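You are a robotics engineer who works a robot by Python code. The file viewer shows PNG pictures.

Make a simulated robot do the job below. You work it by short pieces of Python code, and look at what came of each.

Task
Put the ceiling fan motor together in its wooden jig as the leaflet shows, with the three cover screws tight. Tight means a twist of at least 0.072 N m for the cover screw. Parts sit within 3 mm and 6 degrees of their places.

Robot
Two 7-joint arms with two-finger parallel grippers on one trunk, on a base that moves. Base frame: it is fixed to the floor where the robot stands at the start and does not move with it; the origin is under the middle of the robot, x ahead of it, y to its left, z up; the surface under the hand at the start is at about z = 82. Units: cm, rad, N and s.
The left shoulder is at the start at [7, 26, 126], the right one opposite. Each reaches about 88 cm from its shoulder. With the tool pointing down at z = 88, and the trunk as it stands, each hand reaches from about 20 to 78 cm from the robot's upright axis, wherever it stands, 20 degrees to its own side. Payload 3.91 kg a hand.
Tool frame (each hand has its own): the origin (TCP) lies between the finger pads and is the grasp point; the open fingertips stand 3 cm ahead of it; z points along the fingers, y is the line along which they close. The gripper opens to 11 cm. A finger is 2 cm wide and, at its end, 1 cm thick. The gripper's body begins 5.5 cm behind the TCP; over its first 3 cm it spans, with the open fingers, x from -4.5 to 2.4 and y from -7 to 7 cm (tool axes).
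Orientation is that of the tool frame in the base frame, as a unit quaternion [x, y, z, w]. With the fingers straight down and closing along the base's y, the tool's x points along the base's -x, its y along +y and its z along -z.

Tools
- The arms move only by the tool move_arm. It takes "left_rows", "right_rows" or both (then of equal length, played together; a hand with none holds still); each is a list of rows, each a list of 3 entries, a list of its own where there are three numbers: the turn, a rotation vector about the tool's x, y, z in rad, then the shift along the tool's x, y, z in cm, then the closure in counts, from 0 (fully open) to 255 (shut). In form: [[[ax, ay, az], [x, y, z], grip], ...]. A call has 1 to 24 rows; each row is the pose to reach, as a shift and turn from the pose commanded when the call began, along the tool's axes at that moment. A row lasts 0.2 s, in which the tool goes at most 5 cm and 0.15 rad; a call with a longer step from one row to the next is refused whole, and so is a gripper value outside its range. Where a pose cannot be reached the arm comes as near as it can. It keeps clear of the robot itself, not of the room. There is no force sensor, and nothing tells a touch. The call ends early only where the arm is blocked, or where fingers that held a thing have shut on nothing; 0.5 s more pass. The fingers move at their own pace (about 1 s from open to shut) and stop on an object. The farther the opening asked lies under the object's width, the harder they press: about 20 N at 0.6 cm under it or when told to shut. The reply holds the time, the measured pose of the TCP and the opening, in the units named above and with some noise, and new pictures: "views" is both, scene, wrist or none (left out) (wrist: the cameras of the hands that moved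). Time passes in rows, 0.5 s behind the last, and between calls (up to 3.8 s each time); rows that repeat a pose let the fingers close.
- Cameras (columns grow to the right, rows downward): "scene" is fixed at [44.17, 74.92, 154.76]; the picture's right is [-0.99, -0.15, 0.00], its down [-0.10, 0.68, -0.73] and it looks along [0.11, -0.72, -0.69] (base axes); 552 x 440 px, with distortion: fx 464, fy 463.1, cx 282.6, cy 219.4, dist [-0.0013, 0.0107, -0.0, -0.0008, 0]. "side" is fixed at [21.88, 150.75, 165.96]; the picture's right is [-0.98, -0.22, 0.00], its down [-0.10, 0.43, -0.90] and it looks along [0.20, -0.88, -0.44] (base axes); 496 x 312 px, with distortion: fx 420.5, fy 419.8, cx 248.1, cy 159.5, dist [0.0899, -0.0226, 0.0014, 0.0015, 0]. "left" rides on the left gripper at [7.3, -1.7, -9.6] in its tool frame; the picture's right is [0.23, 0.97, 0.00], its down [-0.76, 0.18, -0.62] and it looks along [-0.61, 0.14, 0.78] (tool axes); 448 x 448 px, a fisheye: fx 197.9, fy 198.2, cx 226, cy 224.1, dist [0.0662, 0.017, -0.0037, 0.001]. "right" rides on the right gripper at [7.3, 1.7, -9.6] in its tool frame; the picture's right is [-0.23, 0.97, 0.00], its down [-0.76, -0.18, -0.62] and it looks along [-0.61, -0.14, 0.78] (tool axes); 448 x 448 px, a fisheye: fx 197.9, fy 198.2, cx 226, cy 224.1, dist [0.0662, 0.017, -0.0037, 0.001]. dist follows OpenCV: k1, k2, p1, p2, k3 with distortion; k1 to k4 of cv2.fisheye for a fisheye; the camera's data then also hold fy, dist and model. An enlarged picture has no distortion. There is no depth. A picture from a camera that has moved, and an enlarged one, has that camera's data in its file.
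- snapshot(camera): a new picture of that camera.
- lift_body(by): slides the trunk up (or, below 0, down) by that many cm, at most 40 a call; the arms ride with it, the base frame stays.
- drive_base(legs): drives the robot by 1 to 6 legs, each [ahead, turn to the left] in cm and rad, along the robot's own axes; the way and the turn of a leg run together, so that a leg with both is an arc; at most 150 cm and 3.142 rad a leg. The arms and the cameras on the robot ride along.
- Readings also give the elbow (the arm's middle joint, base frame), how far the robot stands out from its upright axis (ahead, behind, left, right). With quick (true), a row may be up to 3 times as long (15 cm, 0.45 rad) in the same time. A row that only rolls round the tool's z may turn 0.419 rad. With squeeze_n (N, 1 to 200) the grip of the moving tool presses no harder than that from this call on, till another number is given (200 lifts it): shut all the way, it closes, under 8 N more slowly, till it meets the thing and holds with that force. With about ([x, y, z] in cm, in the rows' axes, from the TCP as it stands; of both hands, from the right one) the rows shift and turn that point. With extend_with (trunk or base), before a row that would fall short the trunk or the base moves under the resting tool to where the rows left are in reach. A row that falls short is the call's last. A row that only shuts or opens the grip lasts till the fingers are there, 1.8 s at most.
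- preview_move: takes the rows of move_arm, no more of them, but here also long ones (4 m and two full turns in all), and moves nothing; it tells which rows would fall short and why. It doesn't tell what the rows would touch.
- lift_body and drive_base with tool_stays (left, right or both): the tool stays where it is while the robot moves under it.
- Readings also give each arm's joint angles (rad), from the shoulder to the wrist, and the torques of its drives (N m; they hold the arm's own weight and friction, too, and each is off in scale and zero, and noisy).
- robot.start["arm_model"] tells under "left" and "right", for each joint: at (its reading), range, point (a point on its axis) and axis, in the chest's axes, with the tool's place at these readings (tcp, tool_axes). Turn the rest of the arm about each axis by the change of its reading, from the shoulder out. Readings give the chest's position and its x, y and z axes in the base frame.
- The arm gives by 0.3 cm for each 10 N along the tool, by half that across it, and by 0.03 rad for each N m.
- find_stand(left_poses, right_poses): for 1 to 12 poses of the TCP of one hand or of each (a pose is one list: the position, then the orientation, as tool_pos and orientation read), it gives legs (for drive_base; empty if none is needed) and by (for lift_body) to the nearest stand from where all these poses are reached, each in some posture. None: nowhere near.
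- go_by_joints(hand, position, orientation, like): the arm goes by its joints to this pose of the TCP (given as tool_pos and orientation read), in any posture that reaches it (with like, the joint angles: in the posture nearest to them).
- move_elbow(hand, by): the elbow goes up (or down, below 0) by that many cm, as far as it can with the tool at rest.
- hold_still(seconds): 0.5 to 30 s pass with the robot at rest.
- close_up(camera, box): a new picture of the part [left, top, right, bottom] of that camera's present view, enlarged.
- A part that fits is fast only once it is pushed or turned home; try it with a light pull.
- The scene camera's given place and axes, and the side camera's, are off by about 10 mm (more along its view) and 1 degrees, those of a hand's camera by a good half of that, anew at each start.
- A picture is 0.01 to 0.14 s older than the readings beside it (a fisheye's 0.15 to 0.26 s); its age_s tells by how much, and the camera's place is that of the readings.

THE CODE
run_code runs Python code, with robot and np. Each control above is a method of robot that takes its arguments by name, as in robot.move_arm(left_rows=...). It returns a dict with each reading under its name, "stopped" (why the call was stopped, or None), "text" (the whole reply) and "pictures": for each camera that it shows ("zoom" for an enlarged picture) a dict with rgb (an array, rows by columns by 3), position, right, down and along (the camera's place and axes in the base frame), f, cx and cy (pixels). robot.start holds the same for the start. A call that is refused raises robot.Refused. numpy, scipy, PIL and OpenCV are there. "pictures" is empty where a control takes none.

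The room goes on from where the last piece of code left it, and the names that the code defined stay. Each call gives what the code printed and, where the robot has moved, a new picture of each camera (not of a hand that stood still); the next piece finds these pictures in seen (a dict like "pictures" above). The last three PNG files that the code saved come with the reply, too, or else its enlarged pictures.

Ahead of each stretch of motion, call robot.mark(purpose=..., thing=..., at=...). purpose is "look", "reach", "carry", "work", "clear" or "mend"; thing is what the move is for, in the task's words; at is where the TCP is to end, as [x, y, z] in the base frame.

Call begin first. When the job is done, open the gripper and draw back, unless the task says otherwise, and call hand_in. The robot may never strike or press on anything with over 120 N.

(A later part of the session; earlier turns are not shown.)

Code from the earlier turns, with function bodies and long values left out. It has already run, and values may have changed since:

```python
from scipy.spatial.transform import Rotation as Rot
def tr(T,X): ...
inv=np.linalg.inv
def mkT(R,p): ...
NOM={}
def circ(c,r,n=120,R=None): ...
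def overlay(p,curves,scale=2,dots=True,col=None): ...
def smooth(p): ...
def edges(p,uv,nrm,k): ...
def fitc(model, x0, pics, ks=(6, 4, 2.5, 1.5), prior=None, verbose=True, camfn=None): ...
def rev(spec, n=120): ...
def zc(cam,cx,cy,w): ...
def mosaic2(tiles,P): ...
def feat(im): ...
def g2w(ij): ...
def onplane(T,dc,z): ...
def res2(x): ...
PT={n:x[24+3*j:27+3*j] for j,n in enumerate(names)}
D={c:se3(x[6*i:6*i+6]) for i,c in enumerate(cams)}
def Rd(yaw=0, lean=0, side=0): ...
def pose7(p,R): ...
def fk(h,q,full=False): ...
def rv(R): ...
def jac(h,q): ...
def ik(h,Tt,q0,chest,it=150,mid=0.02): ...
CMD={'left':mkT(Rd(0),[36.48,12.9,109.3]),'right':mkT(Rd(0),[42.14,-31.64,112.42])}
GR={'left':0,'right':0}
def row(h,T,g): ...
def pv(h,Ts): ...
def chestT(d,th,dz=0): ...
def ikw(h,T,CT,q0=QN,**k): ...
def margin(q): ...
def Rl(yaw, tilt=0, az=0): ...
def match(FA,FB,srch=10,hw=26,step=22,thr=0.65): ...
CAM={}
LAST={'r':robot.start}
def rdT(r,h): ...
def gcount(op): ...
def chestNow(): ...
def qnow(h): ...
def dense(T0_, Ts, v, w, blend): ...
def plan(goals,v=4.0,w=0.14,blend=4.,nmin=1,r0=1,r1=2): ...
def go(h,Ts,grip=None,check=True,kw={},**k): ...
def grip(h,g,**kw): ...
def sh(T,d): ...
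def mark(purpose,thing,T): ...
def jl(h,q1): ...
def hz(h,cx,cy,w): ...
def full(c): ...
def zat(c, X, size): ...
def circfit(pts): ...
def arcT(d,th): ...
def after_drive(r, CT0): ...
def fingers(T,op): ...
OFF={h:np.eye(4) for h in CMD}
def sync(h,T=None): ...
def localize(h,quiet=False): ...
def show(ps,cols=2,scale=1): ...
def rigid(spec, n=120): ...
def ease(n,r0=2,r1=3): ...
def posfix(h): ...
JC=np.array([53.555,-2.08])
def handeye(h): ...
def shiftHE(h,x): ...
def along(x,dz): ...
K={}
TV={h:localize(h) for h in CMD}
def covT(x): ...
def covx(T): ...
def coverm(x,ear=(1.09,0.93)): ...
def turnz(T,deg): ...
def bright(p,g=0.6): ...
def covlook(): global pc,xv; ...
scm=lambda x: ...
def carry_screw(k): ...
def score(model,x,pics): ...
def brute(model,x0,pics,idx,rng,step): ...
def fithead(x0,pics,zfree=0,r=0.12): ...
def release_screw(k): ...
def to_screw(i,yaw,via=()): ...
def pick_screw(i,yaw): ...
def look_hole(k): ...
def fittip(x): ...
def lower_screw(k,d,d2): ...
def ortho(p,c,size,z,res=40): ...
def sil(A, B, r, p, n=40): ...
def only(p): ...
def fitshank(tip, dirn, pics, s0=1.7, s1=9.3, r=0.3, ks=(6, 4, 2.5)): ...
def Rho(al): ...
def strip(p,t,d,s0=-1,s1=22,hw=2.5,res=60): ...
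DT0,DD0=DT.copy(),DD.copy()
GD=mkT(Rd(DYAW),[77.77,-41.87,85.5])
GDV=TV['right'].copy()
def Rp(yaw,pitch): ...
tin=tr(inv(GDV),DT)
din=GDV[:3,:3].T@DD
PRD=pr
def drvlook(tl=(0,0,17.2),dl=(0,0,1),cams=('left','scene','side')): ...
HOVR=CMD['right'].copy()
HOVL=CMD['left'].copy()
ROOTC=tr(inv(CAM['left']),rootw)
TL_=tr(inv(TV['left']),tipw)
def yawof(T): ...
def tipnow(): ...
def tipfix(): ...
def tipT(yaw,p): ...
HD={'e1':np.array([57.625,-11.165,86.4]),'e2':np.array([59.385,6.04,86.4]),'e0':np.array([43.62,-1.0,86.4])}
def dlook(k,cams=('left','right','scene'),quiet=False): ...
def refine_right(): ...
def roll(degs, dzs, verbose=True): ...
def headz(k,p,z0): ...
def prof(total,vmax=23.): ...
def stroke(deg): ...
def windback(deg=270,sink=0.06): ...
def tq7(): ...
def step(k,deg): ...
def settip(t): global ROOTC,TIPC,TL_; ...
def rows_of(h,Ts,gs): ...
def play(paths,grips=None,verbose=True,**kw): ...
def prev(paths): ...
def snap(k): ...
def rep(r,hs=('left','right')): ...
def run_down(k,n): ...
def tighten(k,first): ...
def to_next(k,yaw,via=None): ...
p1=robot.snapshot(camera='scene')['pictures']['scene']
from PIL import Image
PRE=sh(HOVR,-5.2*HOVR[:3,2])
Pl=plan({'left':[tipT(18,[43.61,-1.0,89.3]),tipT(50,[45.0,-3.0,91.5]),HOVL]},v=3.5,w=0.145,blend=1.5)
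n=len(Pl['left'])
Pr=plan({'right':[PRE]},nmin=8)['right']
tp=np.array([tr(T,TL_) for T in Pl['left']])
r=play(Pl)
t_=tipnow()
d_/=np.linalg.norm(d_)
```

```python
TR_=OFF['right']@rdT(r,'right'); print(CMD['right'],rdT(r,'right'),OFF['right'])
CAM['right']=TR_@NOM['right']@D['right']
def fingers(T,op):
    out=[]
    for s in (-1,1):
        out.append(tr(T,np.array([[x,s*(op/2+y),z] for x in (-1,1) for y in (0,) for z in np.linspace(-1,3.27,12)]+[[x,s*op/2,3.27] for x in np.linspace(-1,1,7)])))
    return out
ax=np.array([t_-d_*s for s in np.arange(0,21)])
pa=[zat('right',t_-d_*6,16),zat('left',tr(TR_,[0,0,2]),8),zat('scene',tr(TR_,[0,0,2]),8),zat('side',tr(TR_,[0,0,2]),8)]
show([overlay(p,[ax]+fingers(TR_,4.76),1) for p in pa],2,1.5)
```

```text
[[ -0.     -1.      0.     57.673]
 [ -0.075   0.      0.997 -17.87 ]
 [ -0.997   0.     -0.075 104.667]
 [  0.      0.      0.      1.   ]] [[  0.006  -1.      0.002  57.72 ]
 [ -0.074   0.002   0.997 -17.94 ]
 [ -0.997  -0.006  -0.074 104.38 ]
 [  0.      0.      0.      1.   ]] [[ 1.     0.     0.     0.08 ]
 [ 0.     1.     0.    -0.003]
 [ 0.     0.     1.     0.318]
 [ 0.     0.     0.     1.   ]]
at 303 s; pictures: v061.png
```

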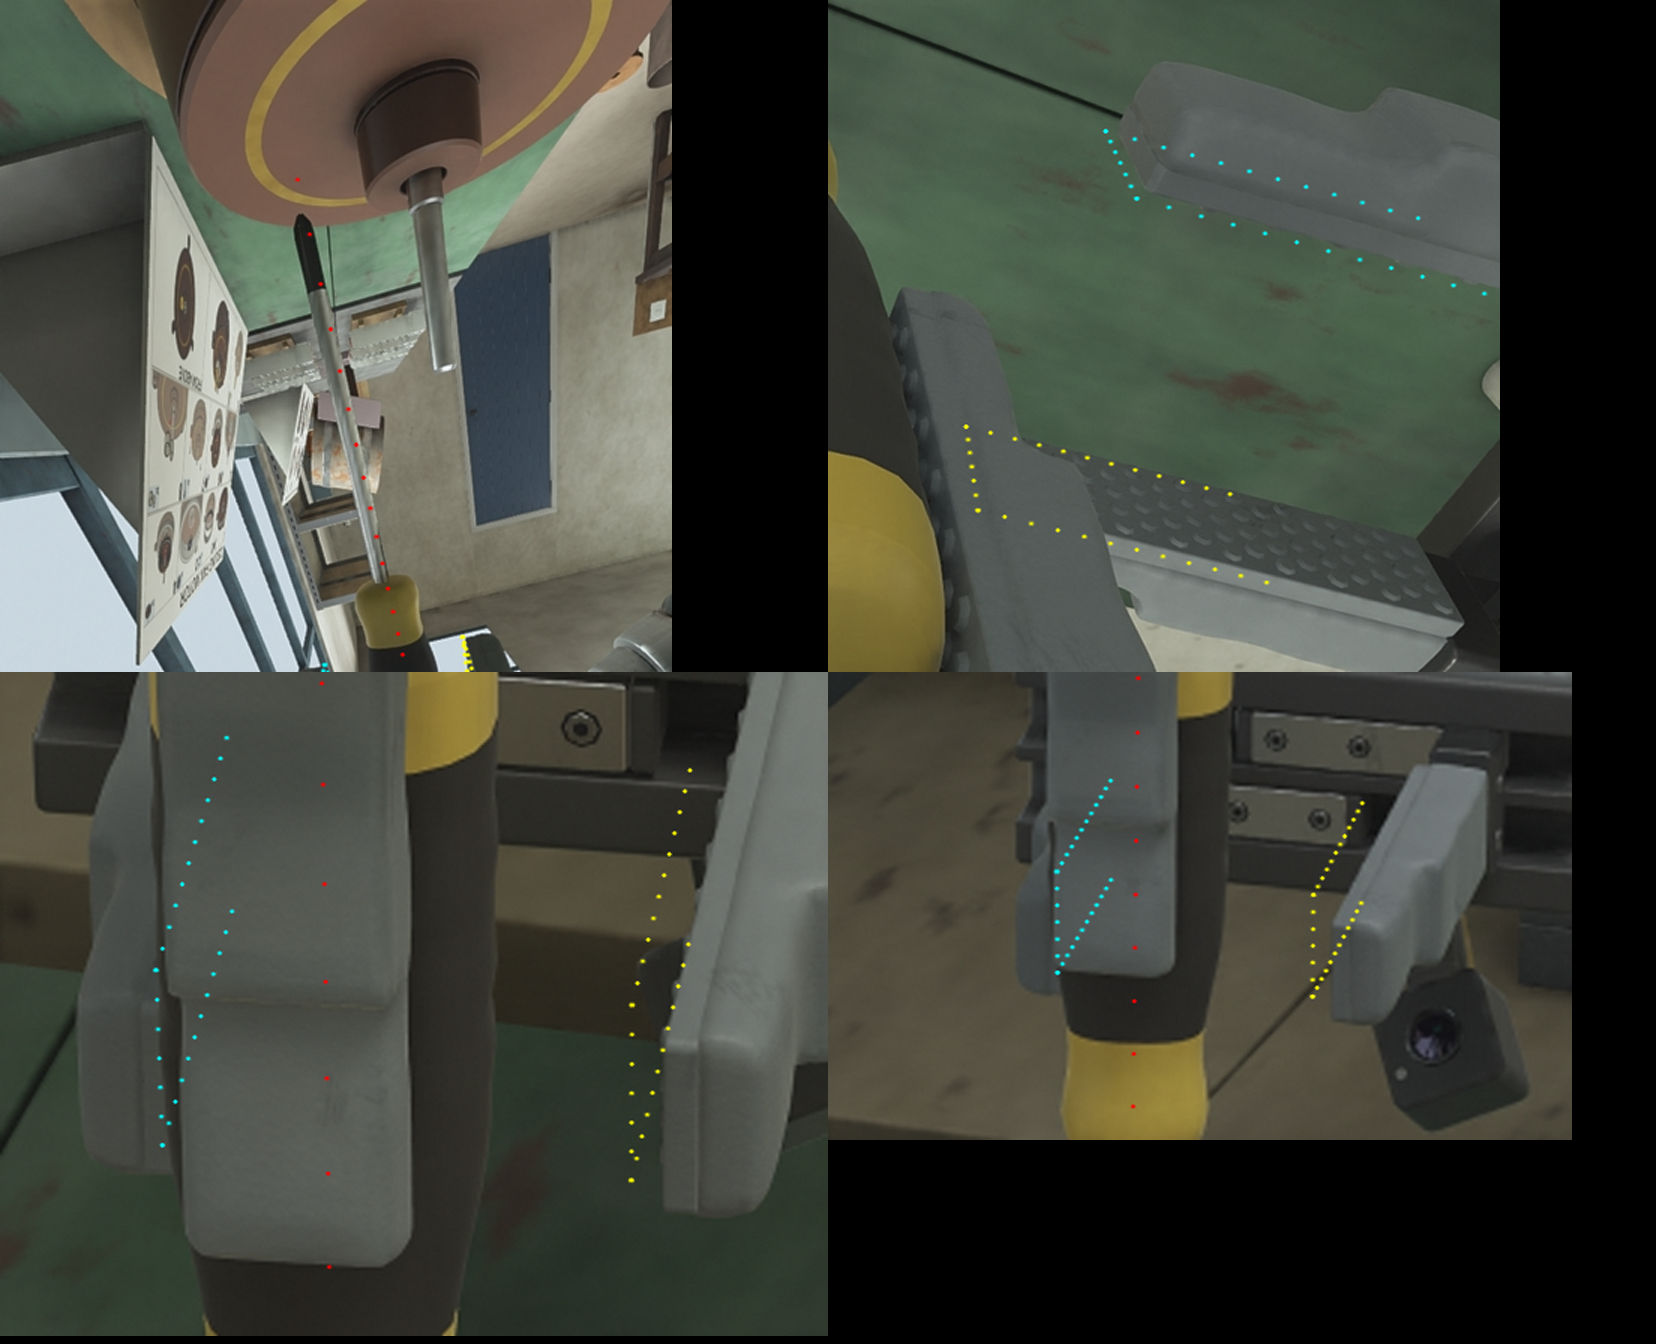

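```python
HR2=sh(HOVR,[0.1,-0.1,0])
mark('reach','screwdriver',HR2)
P_=plan({'right':[HR2]},v=2.6); print(len(P_['right']),prev(P_))
n=len(P_['right']); P_['right'].append(HR2)
r=play(P_,{'right':[GR['right']]*n+[255]})
print(r['right_opening'],r['left_opening'],r['right_tool_pos'],r['left_tool_pos'])
show([zat('scene',[57.6,-12,105],12),zat('side',[57.6,-12,105],12)],2)
```

```text
5 every row is in reach
2.69 2.92 [57.76, -12.82, 104.06] [57.77, -10.58, 109.22]
at 306 s; pictures: scene, right, side, v062.png
```

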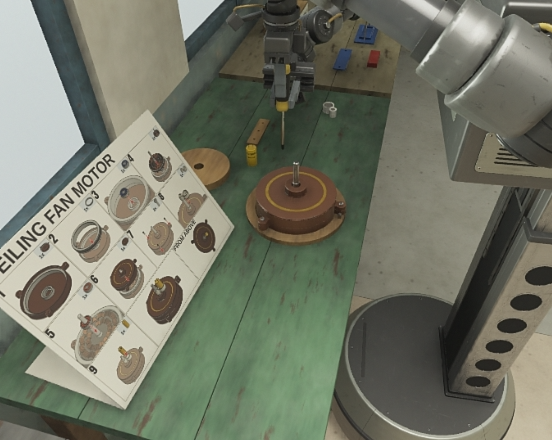

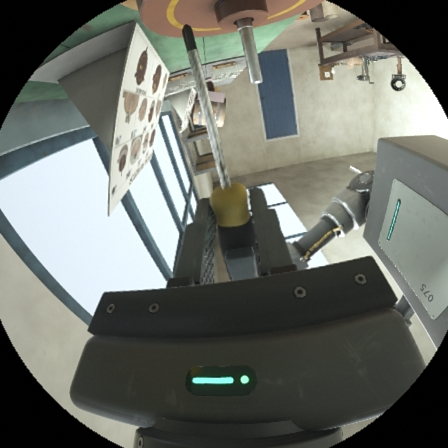

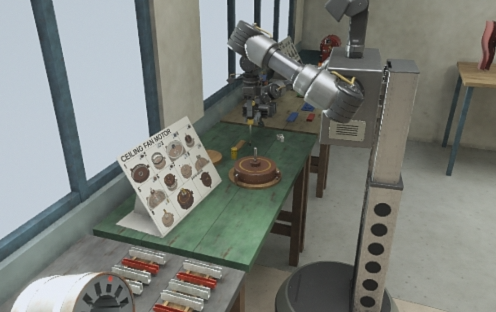

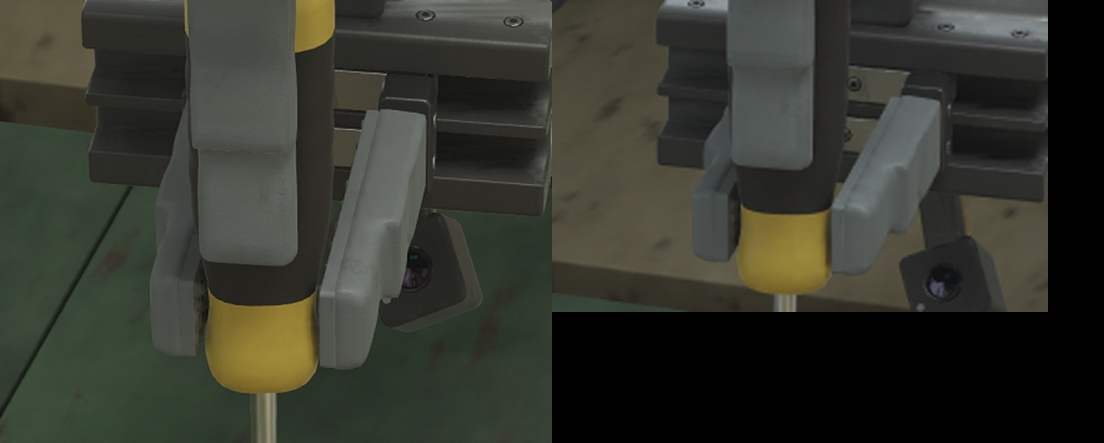

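```python
for pk in ([38,14,112],[38,20,110],[40,12,114],[36,10,112],[40,16,117]):
    Pl=plan({'left':[sh(HOVL,[0,0,8.5]),mkT(Rd(180),pk)]},blend=2)
    print(pk,len(Pl['left']),prev(Pl))
back=PRD[::-1][2:]
Pr={'right':back}
print(prev(Pr))
for a,b in zip([CMD['right']]+back[:-1],back): print(round(np.linalg.norm(rv(a[:3,:3].T@b[:3,:3])),3),round(np.linalg.norm(a[:3,3]-b[:3,3]),2),end=' | ')
```

```text
[38, 14, 112] 13 left hand would fall short: row 9, 10, 11, 12, 13 (row 9: joint 4 at its end (1 is at the shoulder); short by 0.7 cm and 0.0 rad; the last pose is in reach with the trunk moved by -15.0 cm; with extend_with the robot looks for a place from which the rows are in reach)
[38, 20, 110] 14 left hand would fall short: row 9, 10, 11, 12, 13, 14 (row 9: joint 4 at its end (1 is at the shoulder); short by 0.9 cm and 0.0 rad; the last pose is in reach with the trunk moved by -20.0 cm; with extend_with the robot looks for a place from which the rows are in reach)
[40, 12, 114] 12 left hand would fall short: row 9, 10, 11, 12 (row 9: joint 4 at its end (1 is at the shoulder); short by 1.5 cm and 0.0 rad; the last pose is in reach with the trunk moved by -10.0 cm; with extend_with the robot looks for a place from which the rows are in reach)
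[36, 10, 112] 13 left hand would fall short: row 10, 11, 12, 13 (row 10: joint 4 at its end (1 is at the shoulder); short by 3.6 cm and 0.0 rad; the last pose is in reach with the trunk moved by -15.0 cm; with extend_with the robot looks for a place from which the rows are in reach)
[40, 16, 117] 13 left hand would fall short: row 10, 11, 12, 13 (row 10: joint 4 at its end (1 is at the shoulder); short by 2.7 cm and 0.0 rad; the last pose is in reach with the trunk moved by -10.0 cm; with extend_with the robot looks for a place from which the rows are in reach)
every row is in reach
0.053 0.33 | 0.099 0.82 | 0.144 1.2 | 0.144 1.22 | 0.144 1.27 | 0.144 1.31 | 0.144 1.33 | 0.144 1.38 | 0.144 1.42 | 0.144 1.45 | 0.144 1.5 | 0.144 1.54 | 0.144 1.58 | 0.144 1.63 | 0.144 1.67 | 0.144 1.71 | 0.144 1.76 | 0.144 1.81 | 0.144 1.86 | 0.144 1.92 | 0.144 1.96 | 0.144 2.03 | 0.144 2.09 | 0.127 2.13 | 0.05 3.02 | 0.001 2.65 |
at 306 s; pictures: scene, side
```

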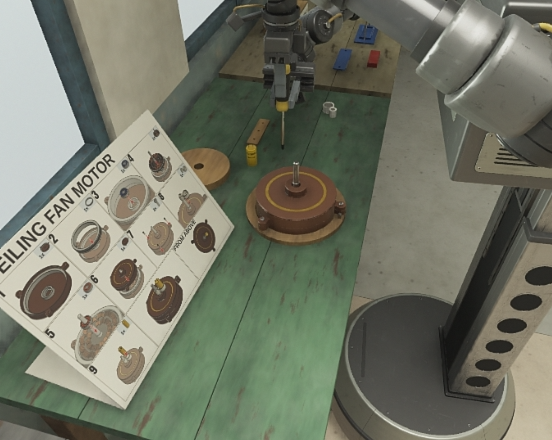

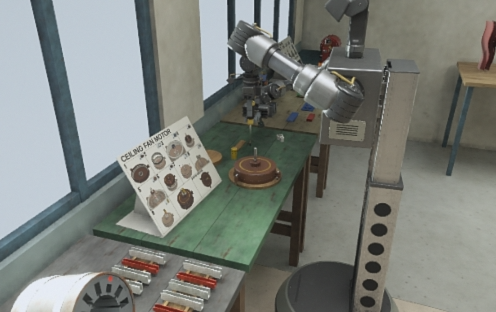

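```python
PKL=mkT(Rd(180),[62,18,117.6])
Pl=plan({'left':[sh(HOVL,[0,0,8.5]),PKL]},blend=2)
tl=prev(Pl); print(tl); assert tl.startswith('every row')
print([round(T[2,3],1) for T in Pl['left']])
mark('clear','screwdriver',PKL)
grip('left',gcount(4.5))
k=next(i for i,T in enumerate(Pl['left']) if T[2,3]>116.3)+1
HD_=sh(GD,[0,0,1.3])
Rr=[CMD['right']]*k+back[:-1]+[sh(GD,[-.1,0,2.0]),sh(GD,[0,0,1.35]),HD_]
Lr=Pl['left']+[PKL]*(len(Rr)-len(Pl['left']))
r=play({'left':Lr[:k]}) if False else None
mark('carry','screwdriver',GD)
r=play({'left':Lr,'right':Rr})
TV['right']=localize('right'); print(r['right_opening'])
t2=tr(TV['right'],tin); d2=TV['right'][:3,:3]@din; print(t2,d2)
ax=np.array([t2-d2*s for s in np.arange(0,21)])
pa=[zat('right',t2-d2*6,16),zat('scene',t2-d2*10,20),zat('side',t2-d2*10,20)]
show([overlay(p,[ax],1) for p in pa],2,1.5)
```

```text
every row is in reach
[np.float64(111.1), np.float64(115.1), np.float64(117.6), np.float64(117.6), np.float64(117.6), np.float64(117.6), np.float64(117.6), np.float64(117.6), np.float64(117.6), np.float64(117.6), np.float64(117.6), np.float64(117.6)]
right n 229 res 0.48 sd 0.004 tool [ 77.656 -41.837  86.786] -cmd [-0.114  0.033 -0.014] [ 0.    -0.002 -0.001] -rd [-0.174 -0.057  0.176] -rcam [ 0.122 -0.036  0.295]
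2.67
[ 79.576 -29.912  83.693] [ 0.15   0.986 -0.075]
at 313 s; pictures: scene, right, left, side, v063.png
```

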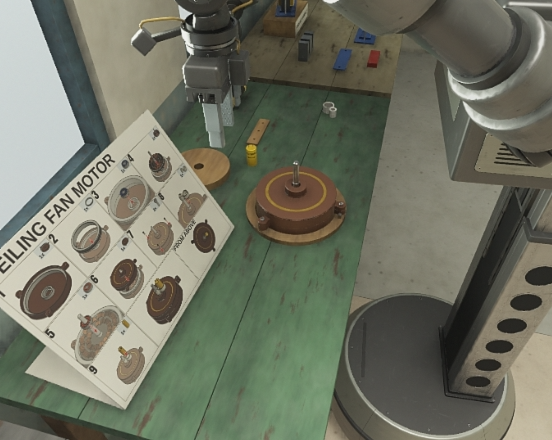

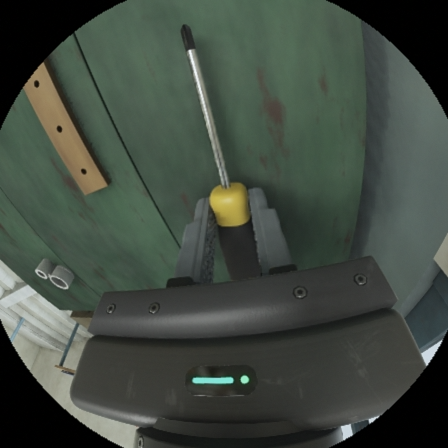

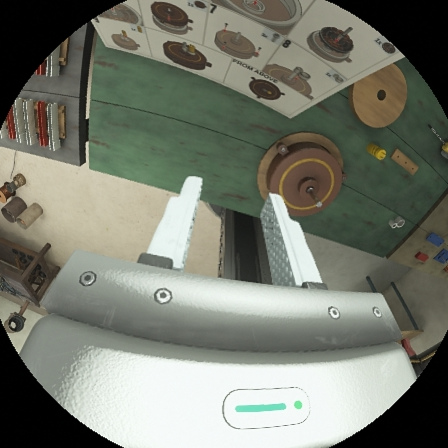

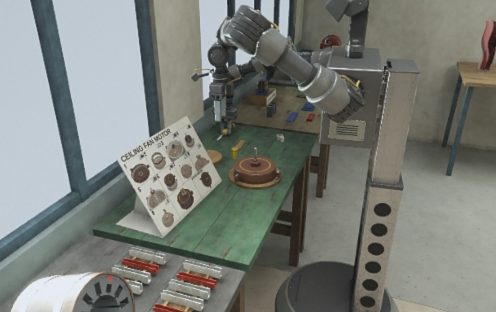

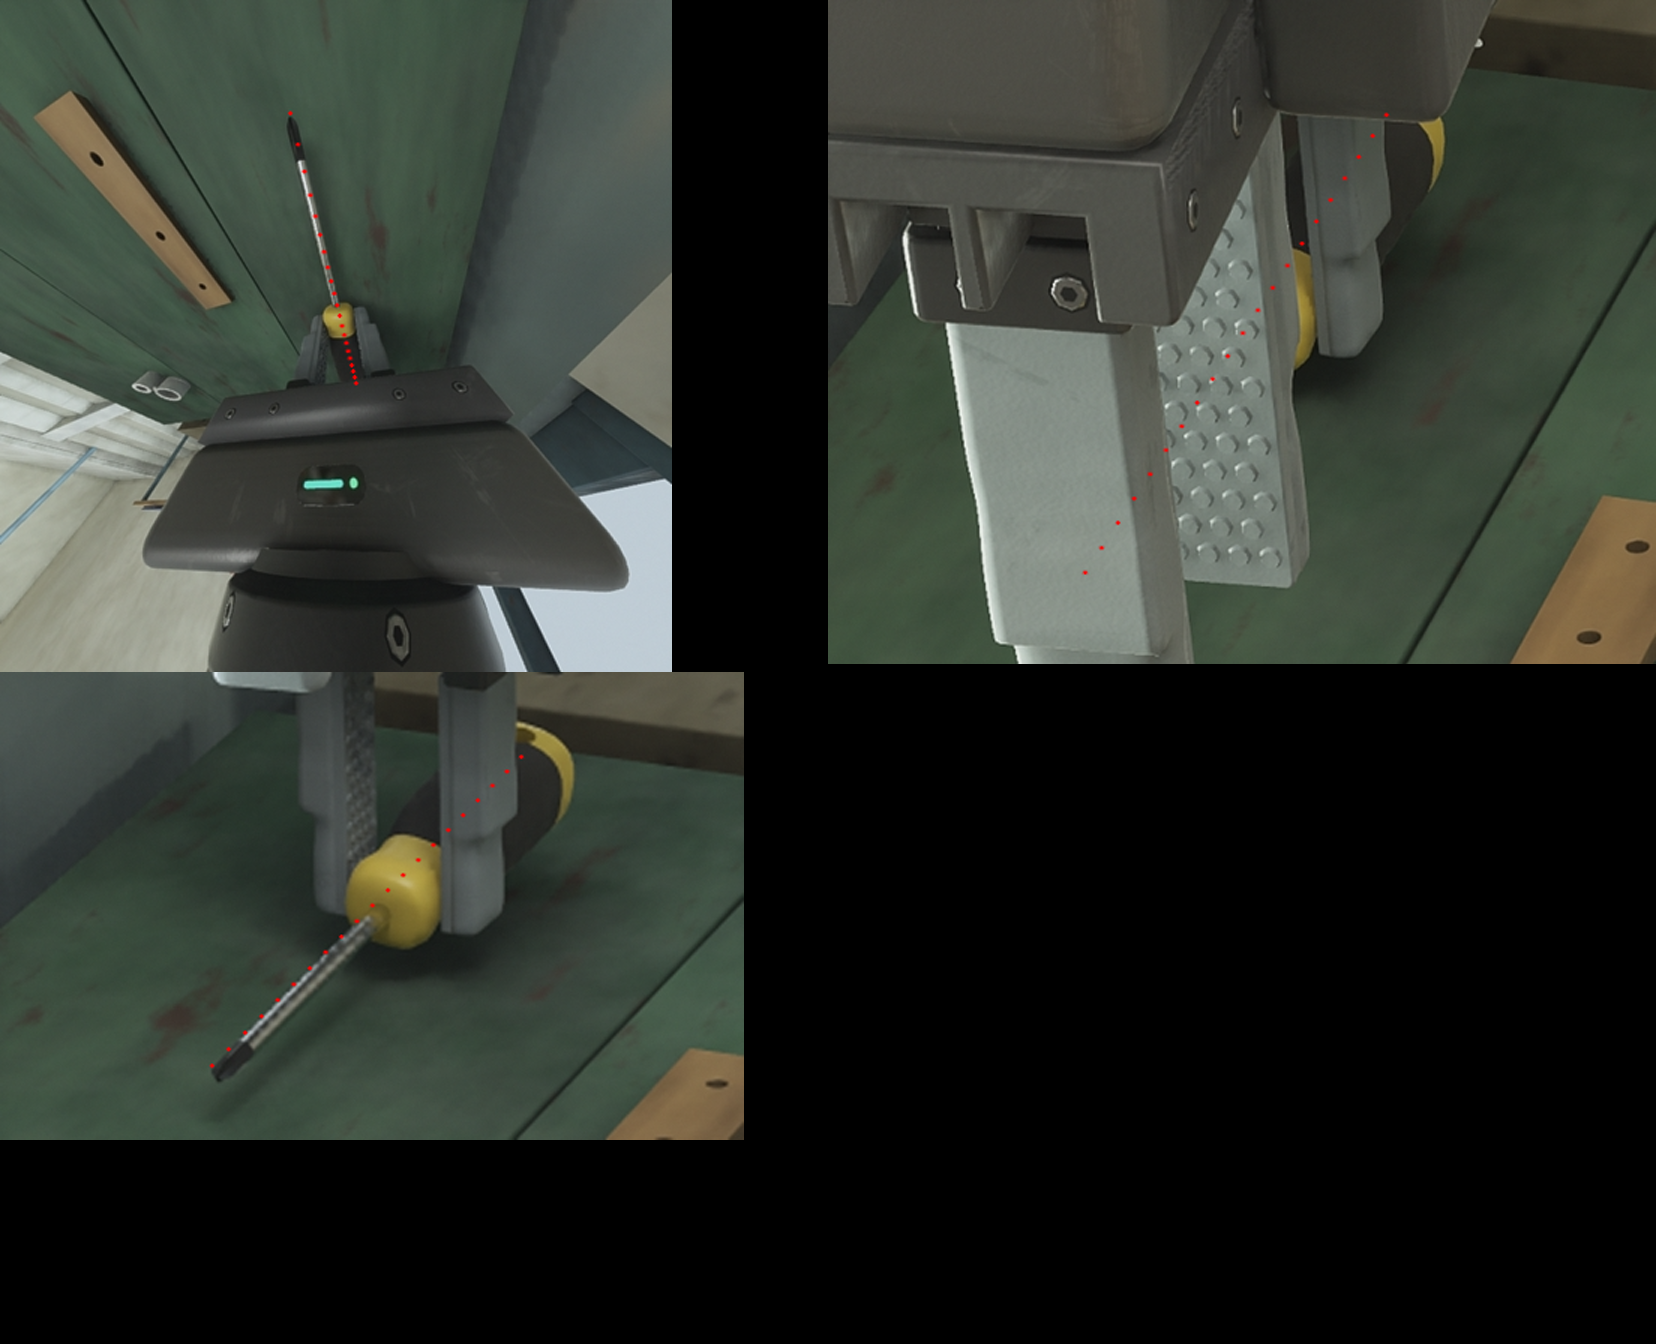

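```python
TV['left']=localize('left')
cc=(np.array(PT['cliptube'])+np.array(PT['clipcup']))/2-[0,0,1]
K['clip2']=[zat(c,cc,7) for c in ('scene','side','right','left')]
def clipm(x,n=80):
    # x: tube xy, azimuth(rad), distance, tube top z, cup top z, r tube out, r tube in, r cup out, r cup in, tube bottom z, cup bottom z
    c=np.array([x[0]+x[3]*np.cos(x[2]),x[1]+x[3]*np.sin(x[2])])
    L=[([x[0],x[1],x[4]],x[6],0),([x[0],x[1],x[4]],x[7],0),([*c,x[5]],x[8],0),([*c,x[5]],x[9],0),([x[0],x[1],x[10]],x[6],1),([*c,x[11]],x[8],1)]
    return [(circ(a,r_,n),np.array(a),s) for a,r_,s in L]
xc0=np.array([48.49,-41.88,np.radians(-61),2.9,83.98,83.73,1.0,.62,1.6,1.3,82.0,81.83])
show([overlay(p,[m[0] for m in clipm(xc0,40)],1) for p in K['clip2']],2,1.5)
```

```text
left n 357 res 0.45 sd 0.013 tool [ 61.961  18.026 117.612] -cmd [-0.039  0.026  0.012] [0.002 0.003 0.002] -rd [-0.019 -0.124 -0.128] -rcam [ 0.236 -0.051  0.052]
at 313 s; pictures: v064.png
```

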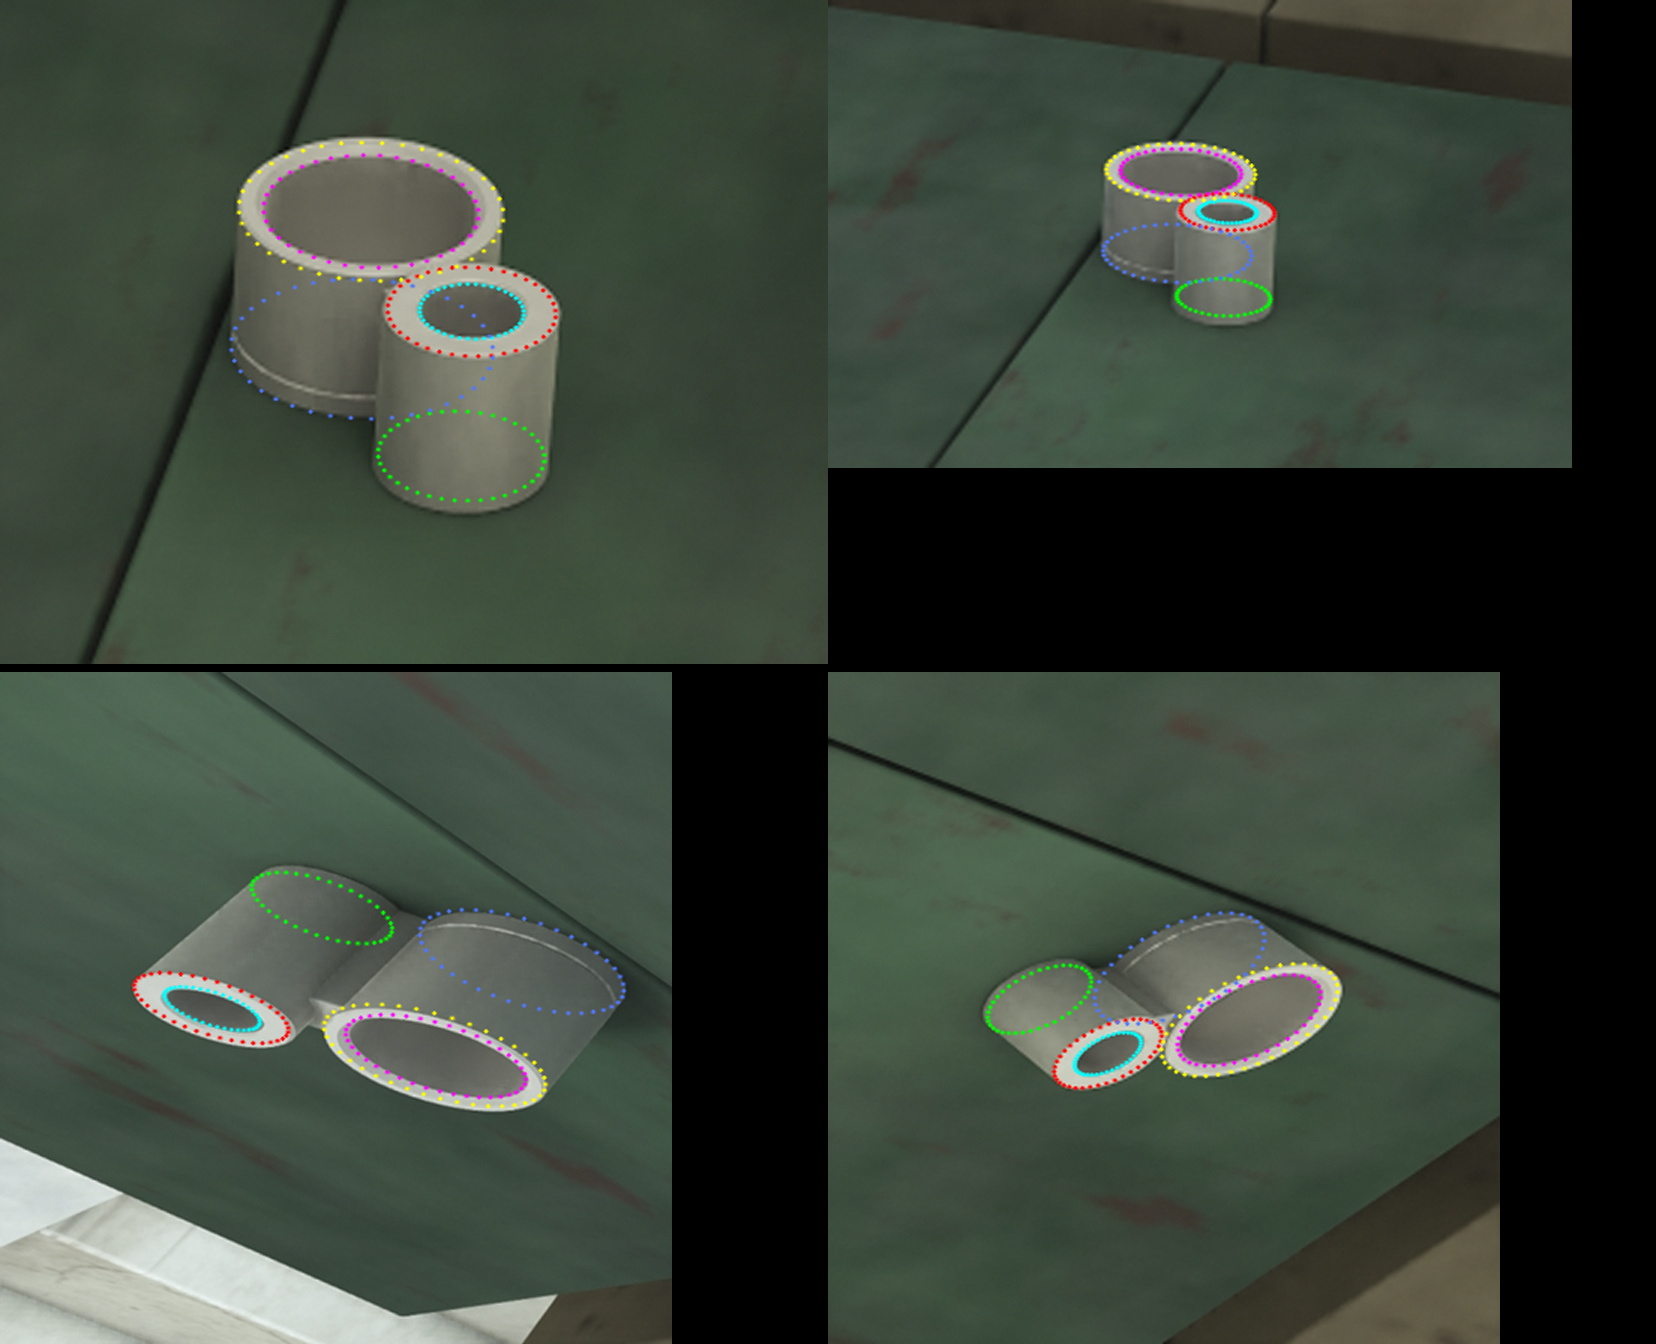

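```python
xc0[10]=81.83; xc0[5]=83.82; xc0[4]=84.02; xc0[6]=1.04
xc=fitc(clipm,xc0,K['clip2'],ks=(3,2,1.5)); print(np.degrees(xc[2]))
YC=360+np.degrees(xc[2])
GC=mkT(Rd(YC),[xc[0],xc[1],81.83+0.3+3.27]); HC=sh(GC,[0,0,3.2])
posfix('right')
PD=CMD['right'].copy(); PD[:3,3]=[77.72,-41.82,85.42]
save_=CMD['right'].copy(); CMD['right']=PD.copy()
Pc=plan({'right':[sh(PD,[0,0,6.0]),sh(HC,[2,0,3.0]),HC]},blend=2.5); tc=prev(Pc) ; CMD['right']=save_
tc=prev({'right':[PD]+Pc['right']}); print(tc,len(Pc['right'])); print(np.round([T[:3,3] for T in Pc['right']],1))
assert tc.startswith('every row')
mark('carry','screwdriver',PD)
r=play({'right':[sh(PD,[0,0,.6]),sh(PD,[0,0,.1]),PD,PD]},{'right':[255,255,255,gcount(4.4)]})
pd1=robot.snapshot(camera='right')['pictures']['right']
mark('reach','capacitor clip',GC)
r=play(Pc,{'right':[gcount(4.4)]*4+[gcount(3.8)]*(len(Pc['right'])-4)})
TV['right']=localize('right')
K['clip3']=[zat(c,cc,7) for c in ('right','scene')]
ax0=np.array([np.array(DT0)-np.array(DD0)*s for s in np.arange(0,21)])
show([overlay(p,[m[0] for m in clipm(xc,40)],1) for p in K['clip3']]+[overlay(zat(c,ax0[10],22),[ax0],1) for c in ('side','right')],2,1.5)
```

```text
n 1290 med 0.52 [ 48.494 -41.915  -1.063   2.899  83.977  83.768   1.056   0.624   1.604   1.307  81.856  81.853]
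-60.878872036026614
every row is in reach 12
[[ 77.7 -41.8  87.3]
 [ 77.2 -41.8  90.7]
 [ 74.1 -41.8  91.4]
 [ 70.2 -41.8  91.5]
 [ 66.4 -41.9  91.5]
 [ 62.5 -41.9  91.5]
 [ 58.7 -41.9  91.5]
 [ 54.8 -41.9  91.6]
 [ 51.1 -41.9  91.4]
 [ 49.3 -41.9  89.8]
 [ 48.5 -41.9  88.7]
 [ 48.5 -41.9  88.6]]
right n 307 res 0.46 sd 0.005 tool [ 48.527 -41.841  88.368] -cmd [ 0.032  0.074 -0.232] [ 0.002 -0.004 -0.003] -rd [-0.083  0.079  0.118] -rcam [0.072 0.011 0.073]
at 318 s; pictures: scene, right, side, v065.png
```

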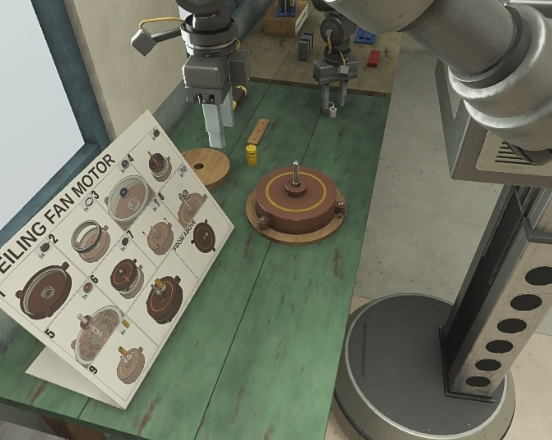

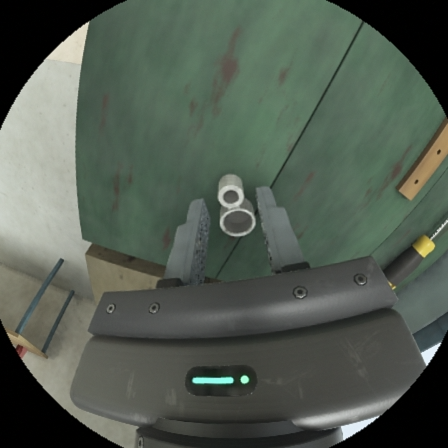

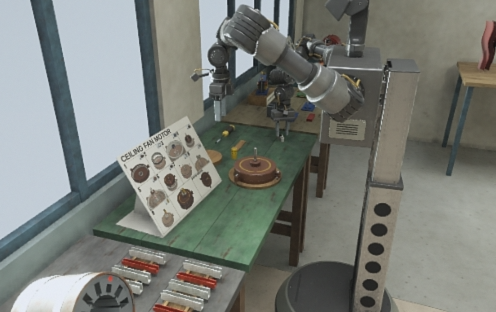

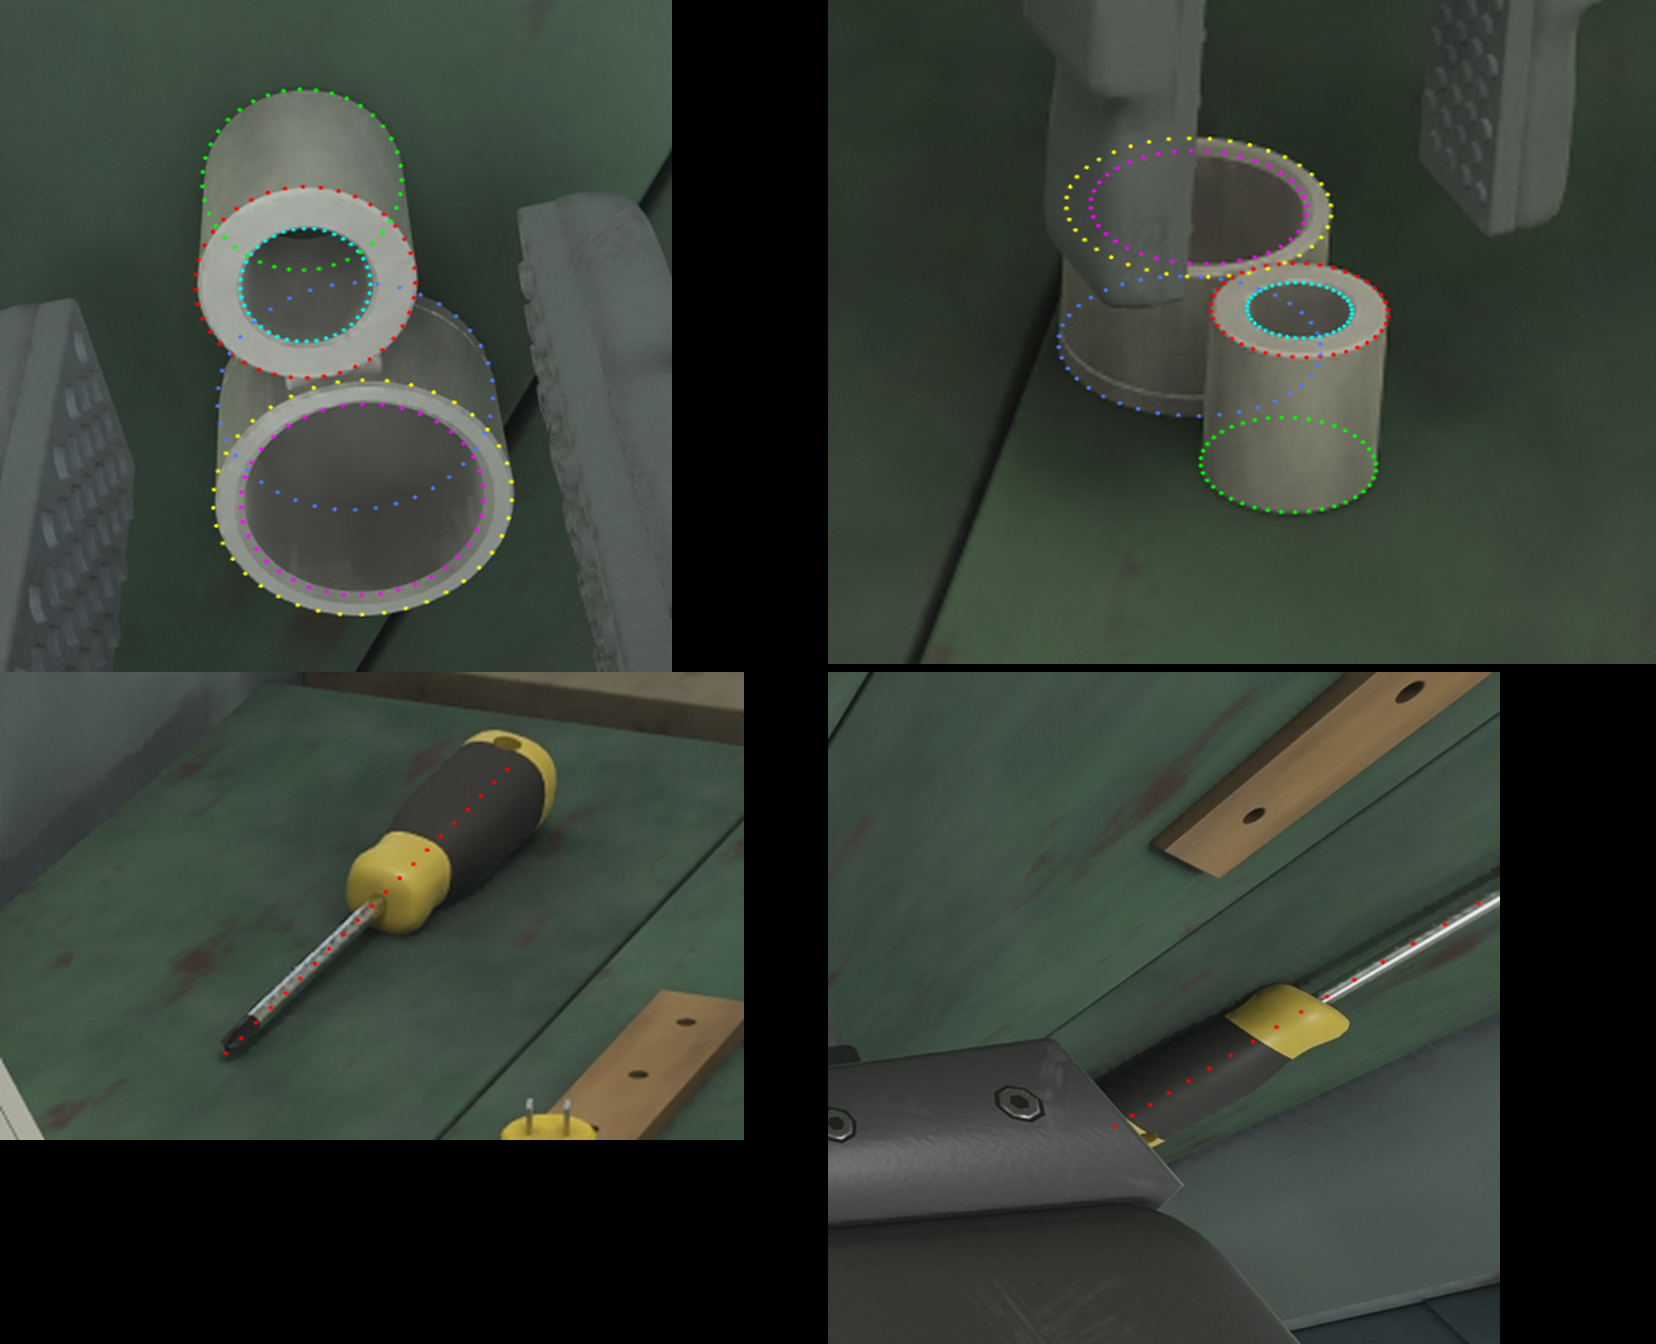

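```python
xc=fitc(clipm,xc,K['clip2']+K['clip3'][:1],ks=(3,2,1.5))
posfix('right')
GC=mkT(Rd(YC),[xc[0],xc[1],81.83+0.3+3.27])
mark('reach','capacitor clip',GC)
P_=plan({'right':[GC]},v=1.8); n=len(P_['right']); P_['right'].append(GC)
r=play(P_,{'right':[GR['right']]*n+[255]},squeeze_n=200)
print(r['right_opening'])
TV['right']=localize('right')
K['clip4']=[zat(c,cc,7) for c in ('right','scene')]
show([overlay(p,[m[0] for m in clipm(xc,40)],1) for p in K['clip4']],2,1.5)
```

```text
n 1672 med 0.51 [ 48.511 -41.91   -1.063   2.906  83.984  83.734   1.052   0.631   1.604   1.285  81.868  81.863]
2.01
right n 257 res 0.46 sd 0.005 tool [ 48.571 -41.976  85.413] -cmd [ 0.06  -0.066  0.013] [ 0.003 -0.004 -0.003] -rd [-0.089  0.044  0.123] -rcam [-0.006  0.045 -0.051]
at 320 s; pictures: scene, right, side, v066.png
```

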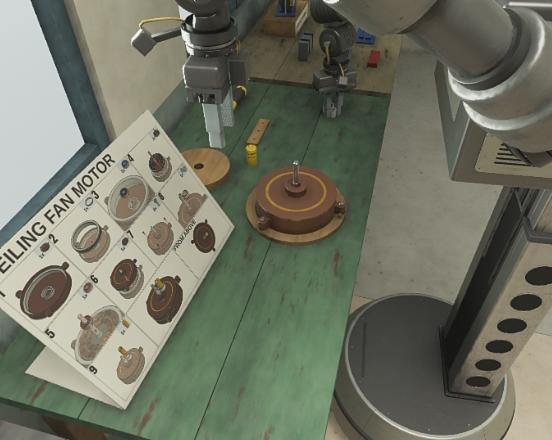

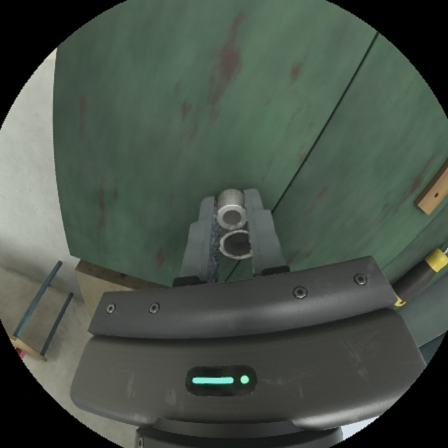

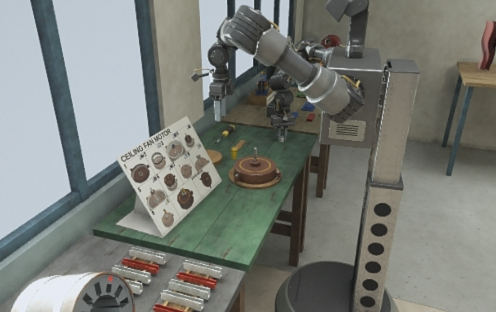

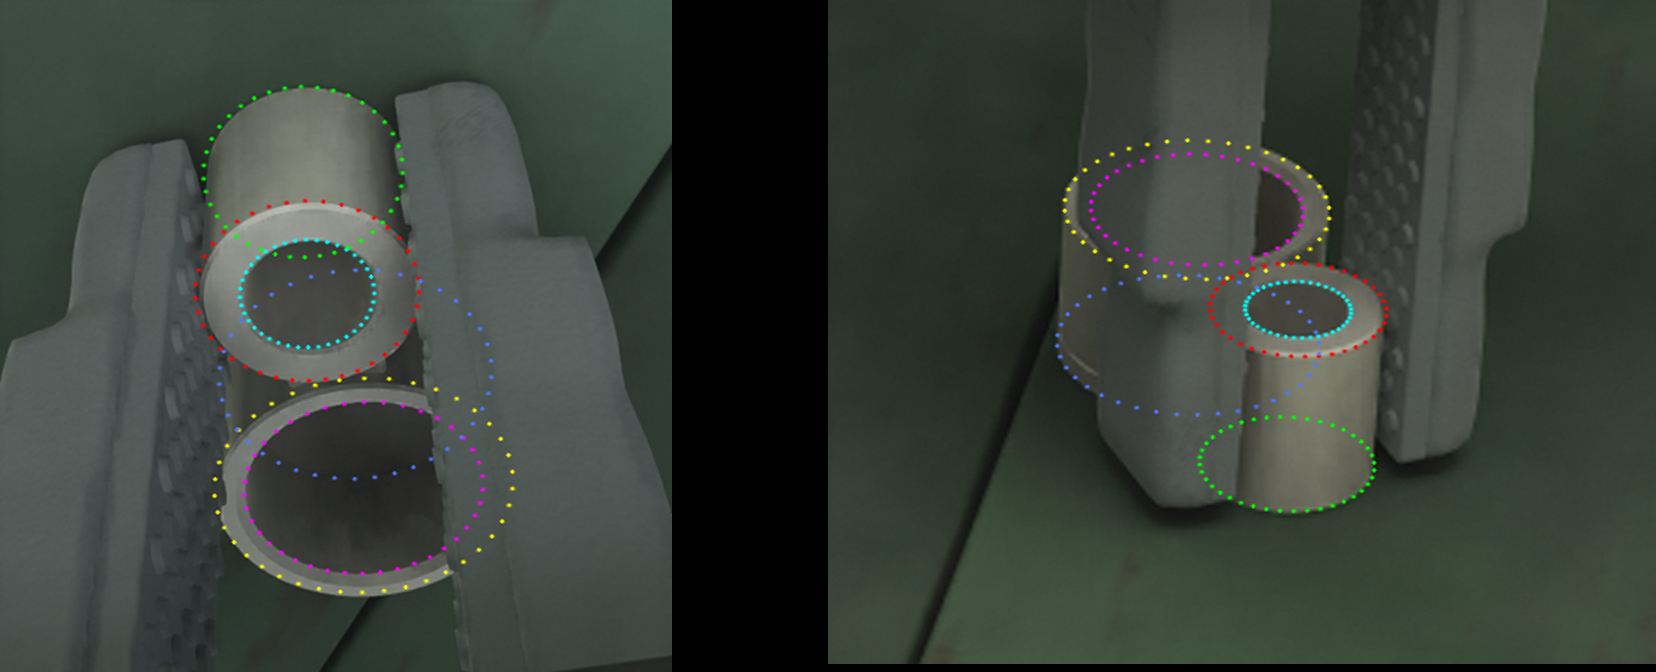

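```python
Rz=lambda a:Rot.from_euler('z',a,degrees=True).as_matrix()
CLW=mkT(Rz(np.degrees(xc[2])+0.5),[xc[0]+0.02,xc[1]-0.01,81.83]); CLT=inv(TV['right'])@CLW; print(CLT)
posfix('right')
R_=Rd(263.8)
HS=mkT(R_,np.array([JC[0],JC[1],95.2+0.9])-R_@CLT[:3,3])
mark('carry','capacitor clip',sh(HS,[0,0,-6.3]))
r=go('right',[sh(CMD['right'],[0,0,4]),turnz(sh(HS,[-.6,-5,1.3]),3),HS],blend=2.5)
TV['right']=localize('right'); TV['left']=localize('left',quiet=True)
def clipc(T,n=60):
    return [tr(T,circ(c,r_,n)) for c,r_ in [([0,0,2.17],1.04),([0,0,2.17],.62),([2.9,0,1.92],1.6),([2.9,0,1.92],1.3),([0,0,0.02],1.04),([2.9,0,0.02],1.6)]]
shaftc=lambda:[circ([JC[0],JC[1],95.2],.45,30),circ([JC[0],JC[1],95.05],.6,30),circ([JC[0],JC[1],89.8],.75,30),circ([JC[0],JC[1],89.2],2.36,60)]
W_=TV['right']@CLT; print(W_,np.degrees(np.arctan2(W_[1,0],W_[0,0])))
K['clip5']=[zat(c,[JC[0],JC[1]-.5,96],7) for c in ('right','scene','side','left')]
show([overlay(p,clipc(W_,40)+shaftc(),1) for p in K['clip5']],2,1.7)
```

```text
[[-1.     0.012  0.001  0.065]
 [ 0.012  1.     0.005 -0.024]
 [-0.001  0.005 -1.     3.583]
 [ 0.     0.     0.     1.   ]]
right n 213 res 0.51 sd 0.008 tool [53.524 -2.201 99.809] -cmd [-0.049 -0.054  0.126] [ 0.004  0.    -0.002] -rd [ 0.124 -0.061  0.069] -rcam [ 0.13  -0.123 -0.02 ]
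[[-0.099  0.995  0.005 53.505]
 [-0.995 -0.099 -0.004 -2.118]
 [-0.003 -0.006  1.    96.226]
 [ 0.     0.     0.     1.   ]] -95.65464347994192
at 323 s; pictures: scene, right, side, v067.png
```

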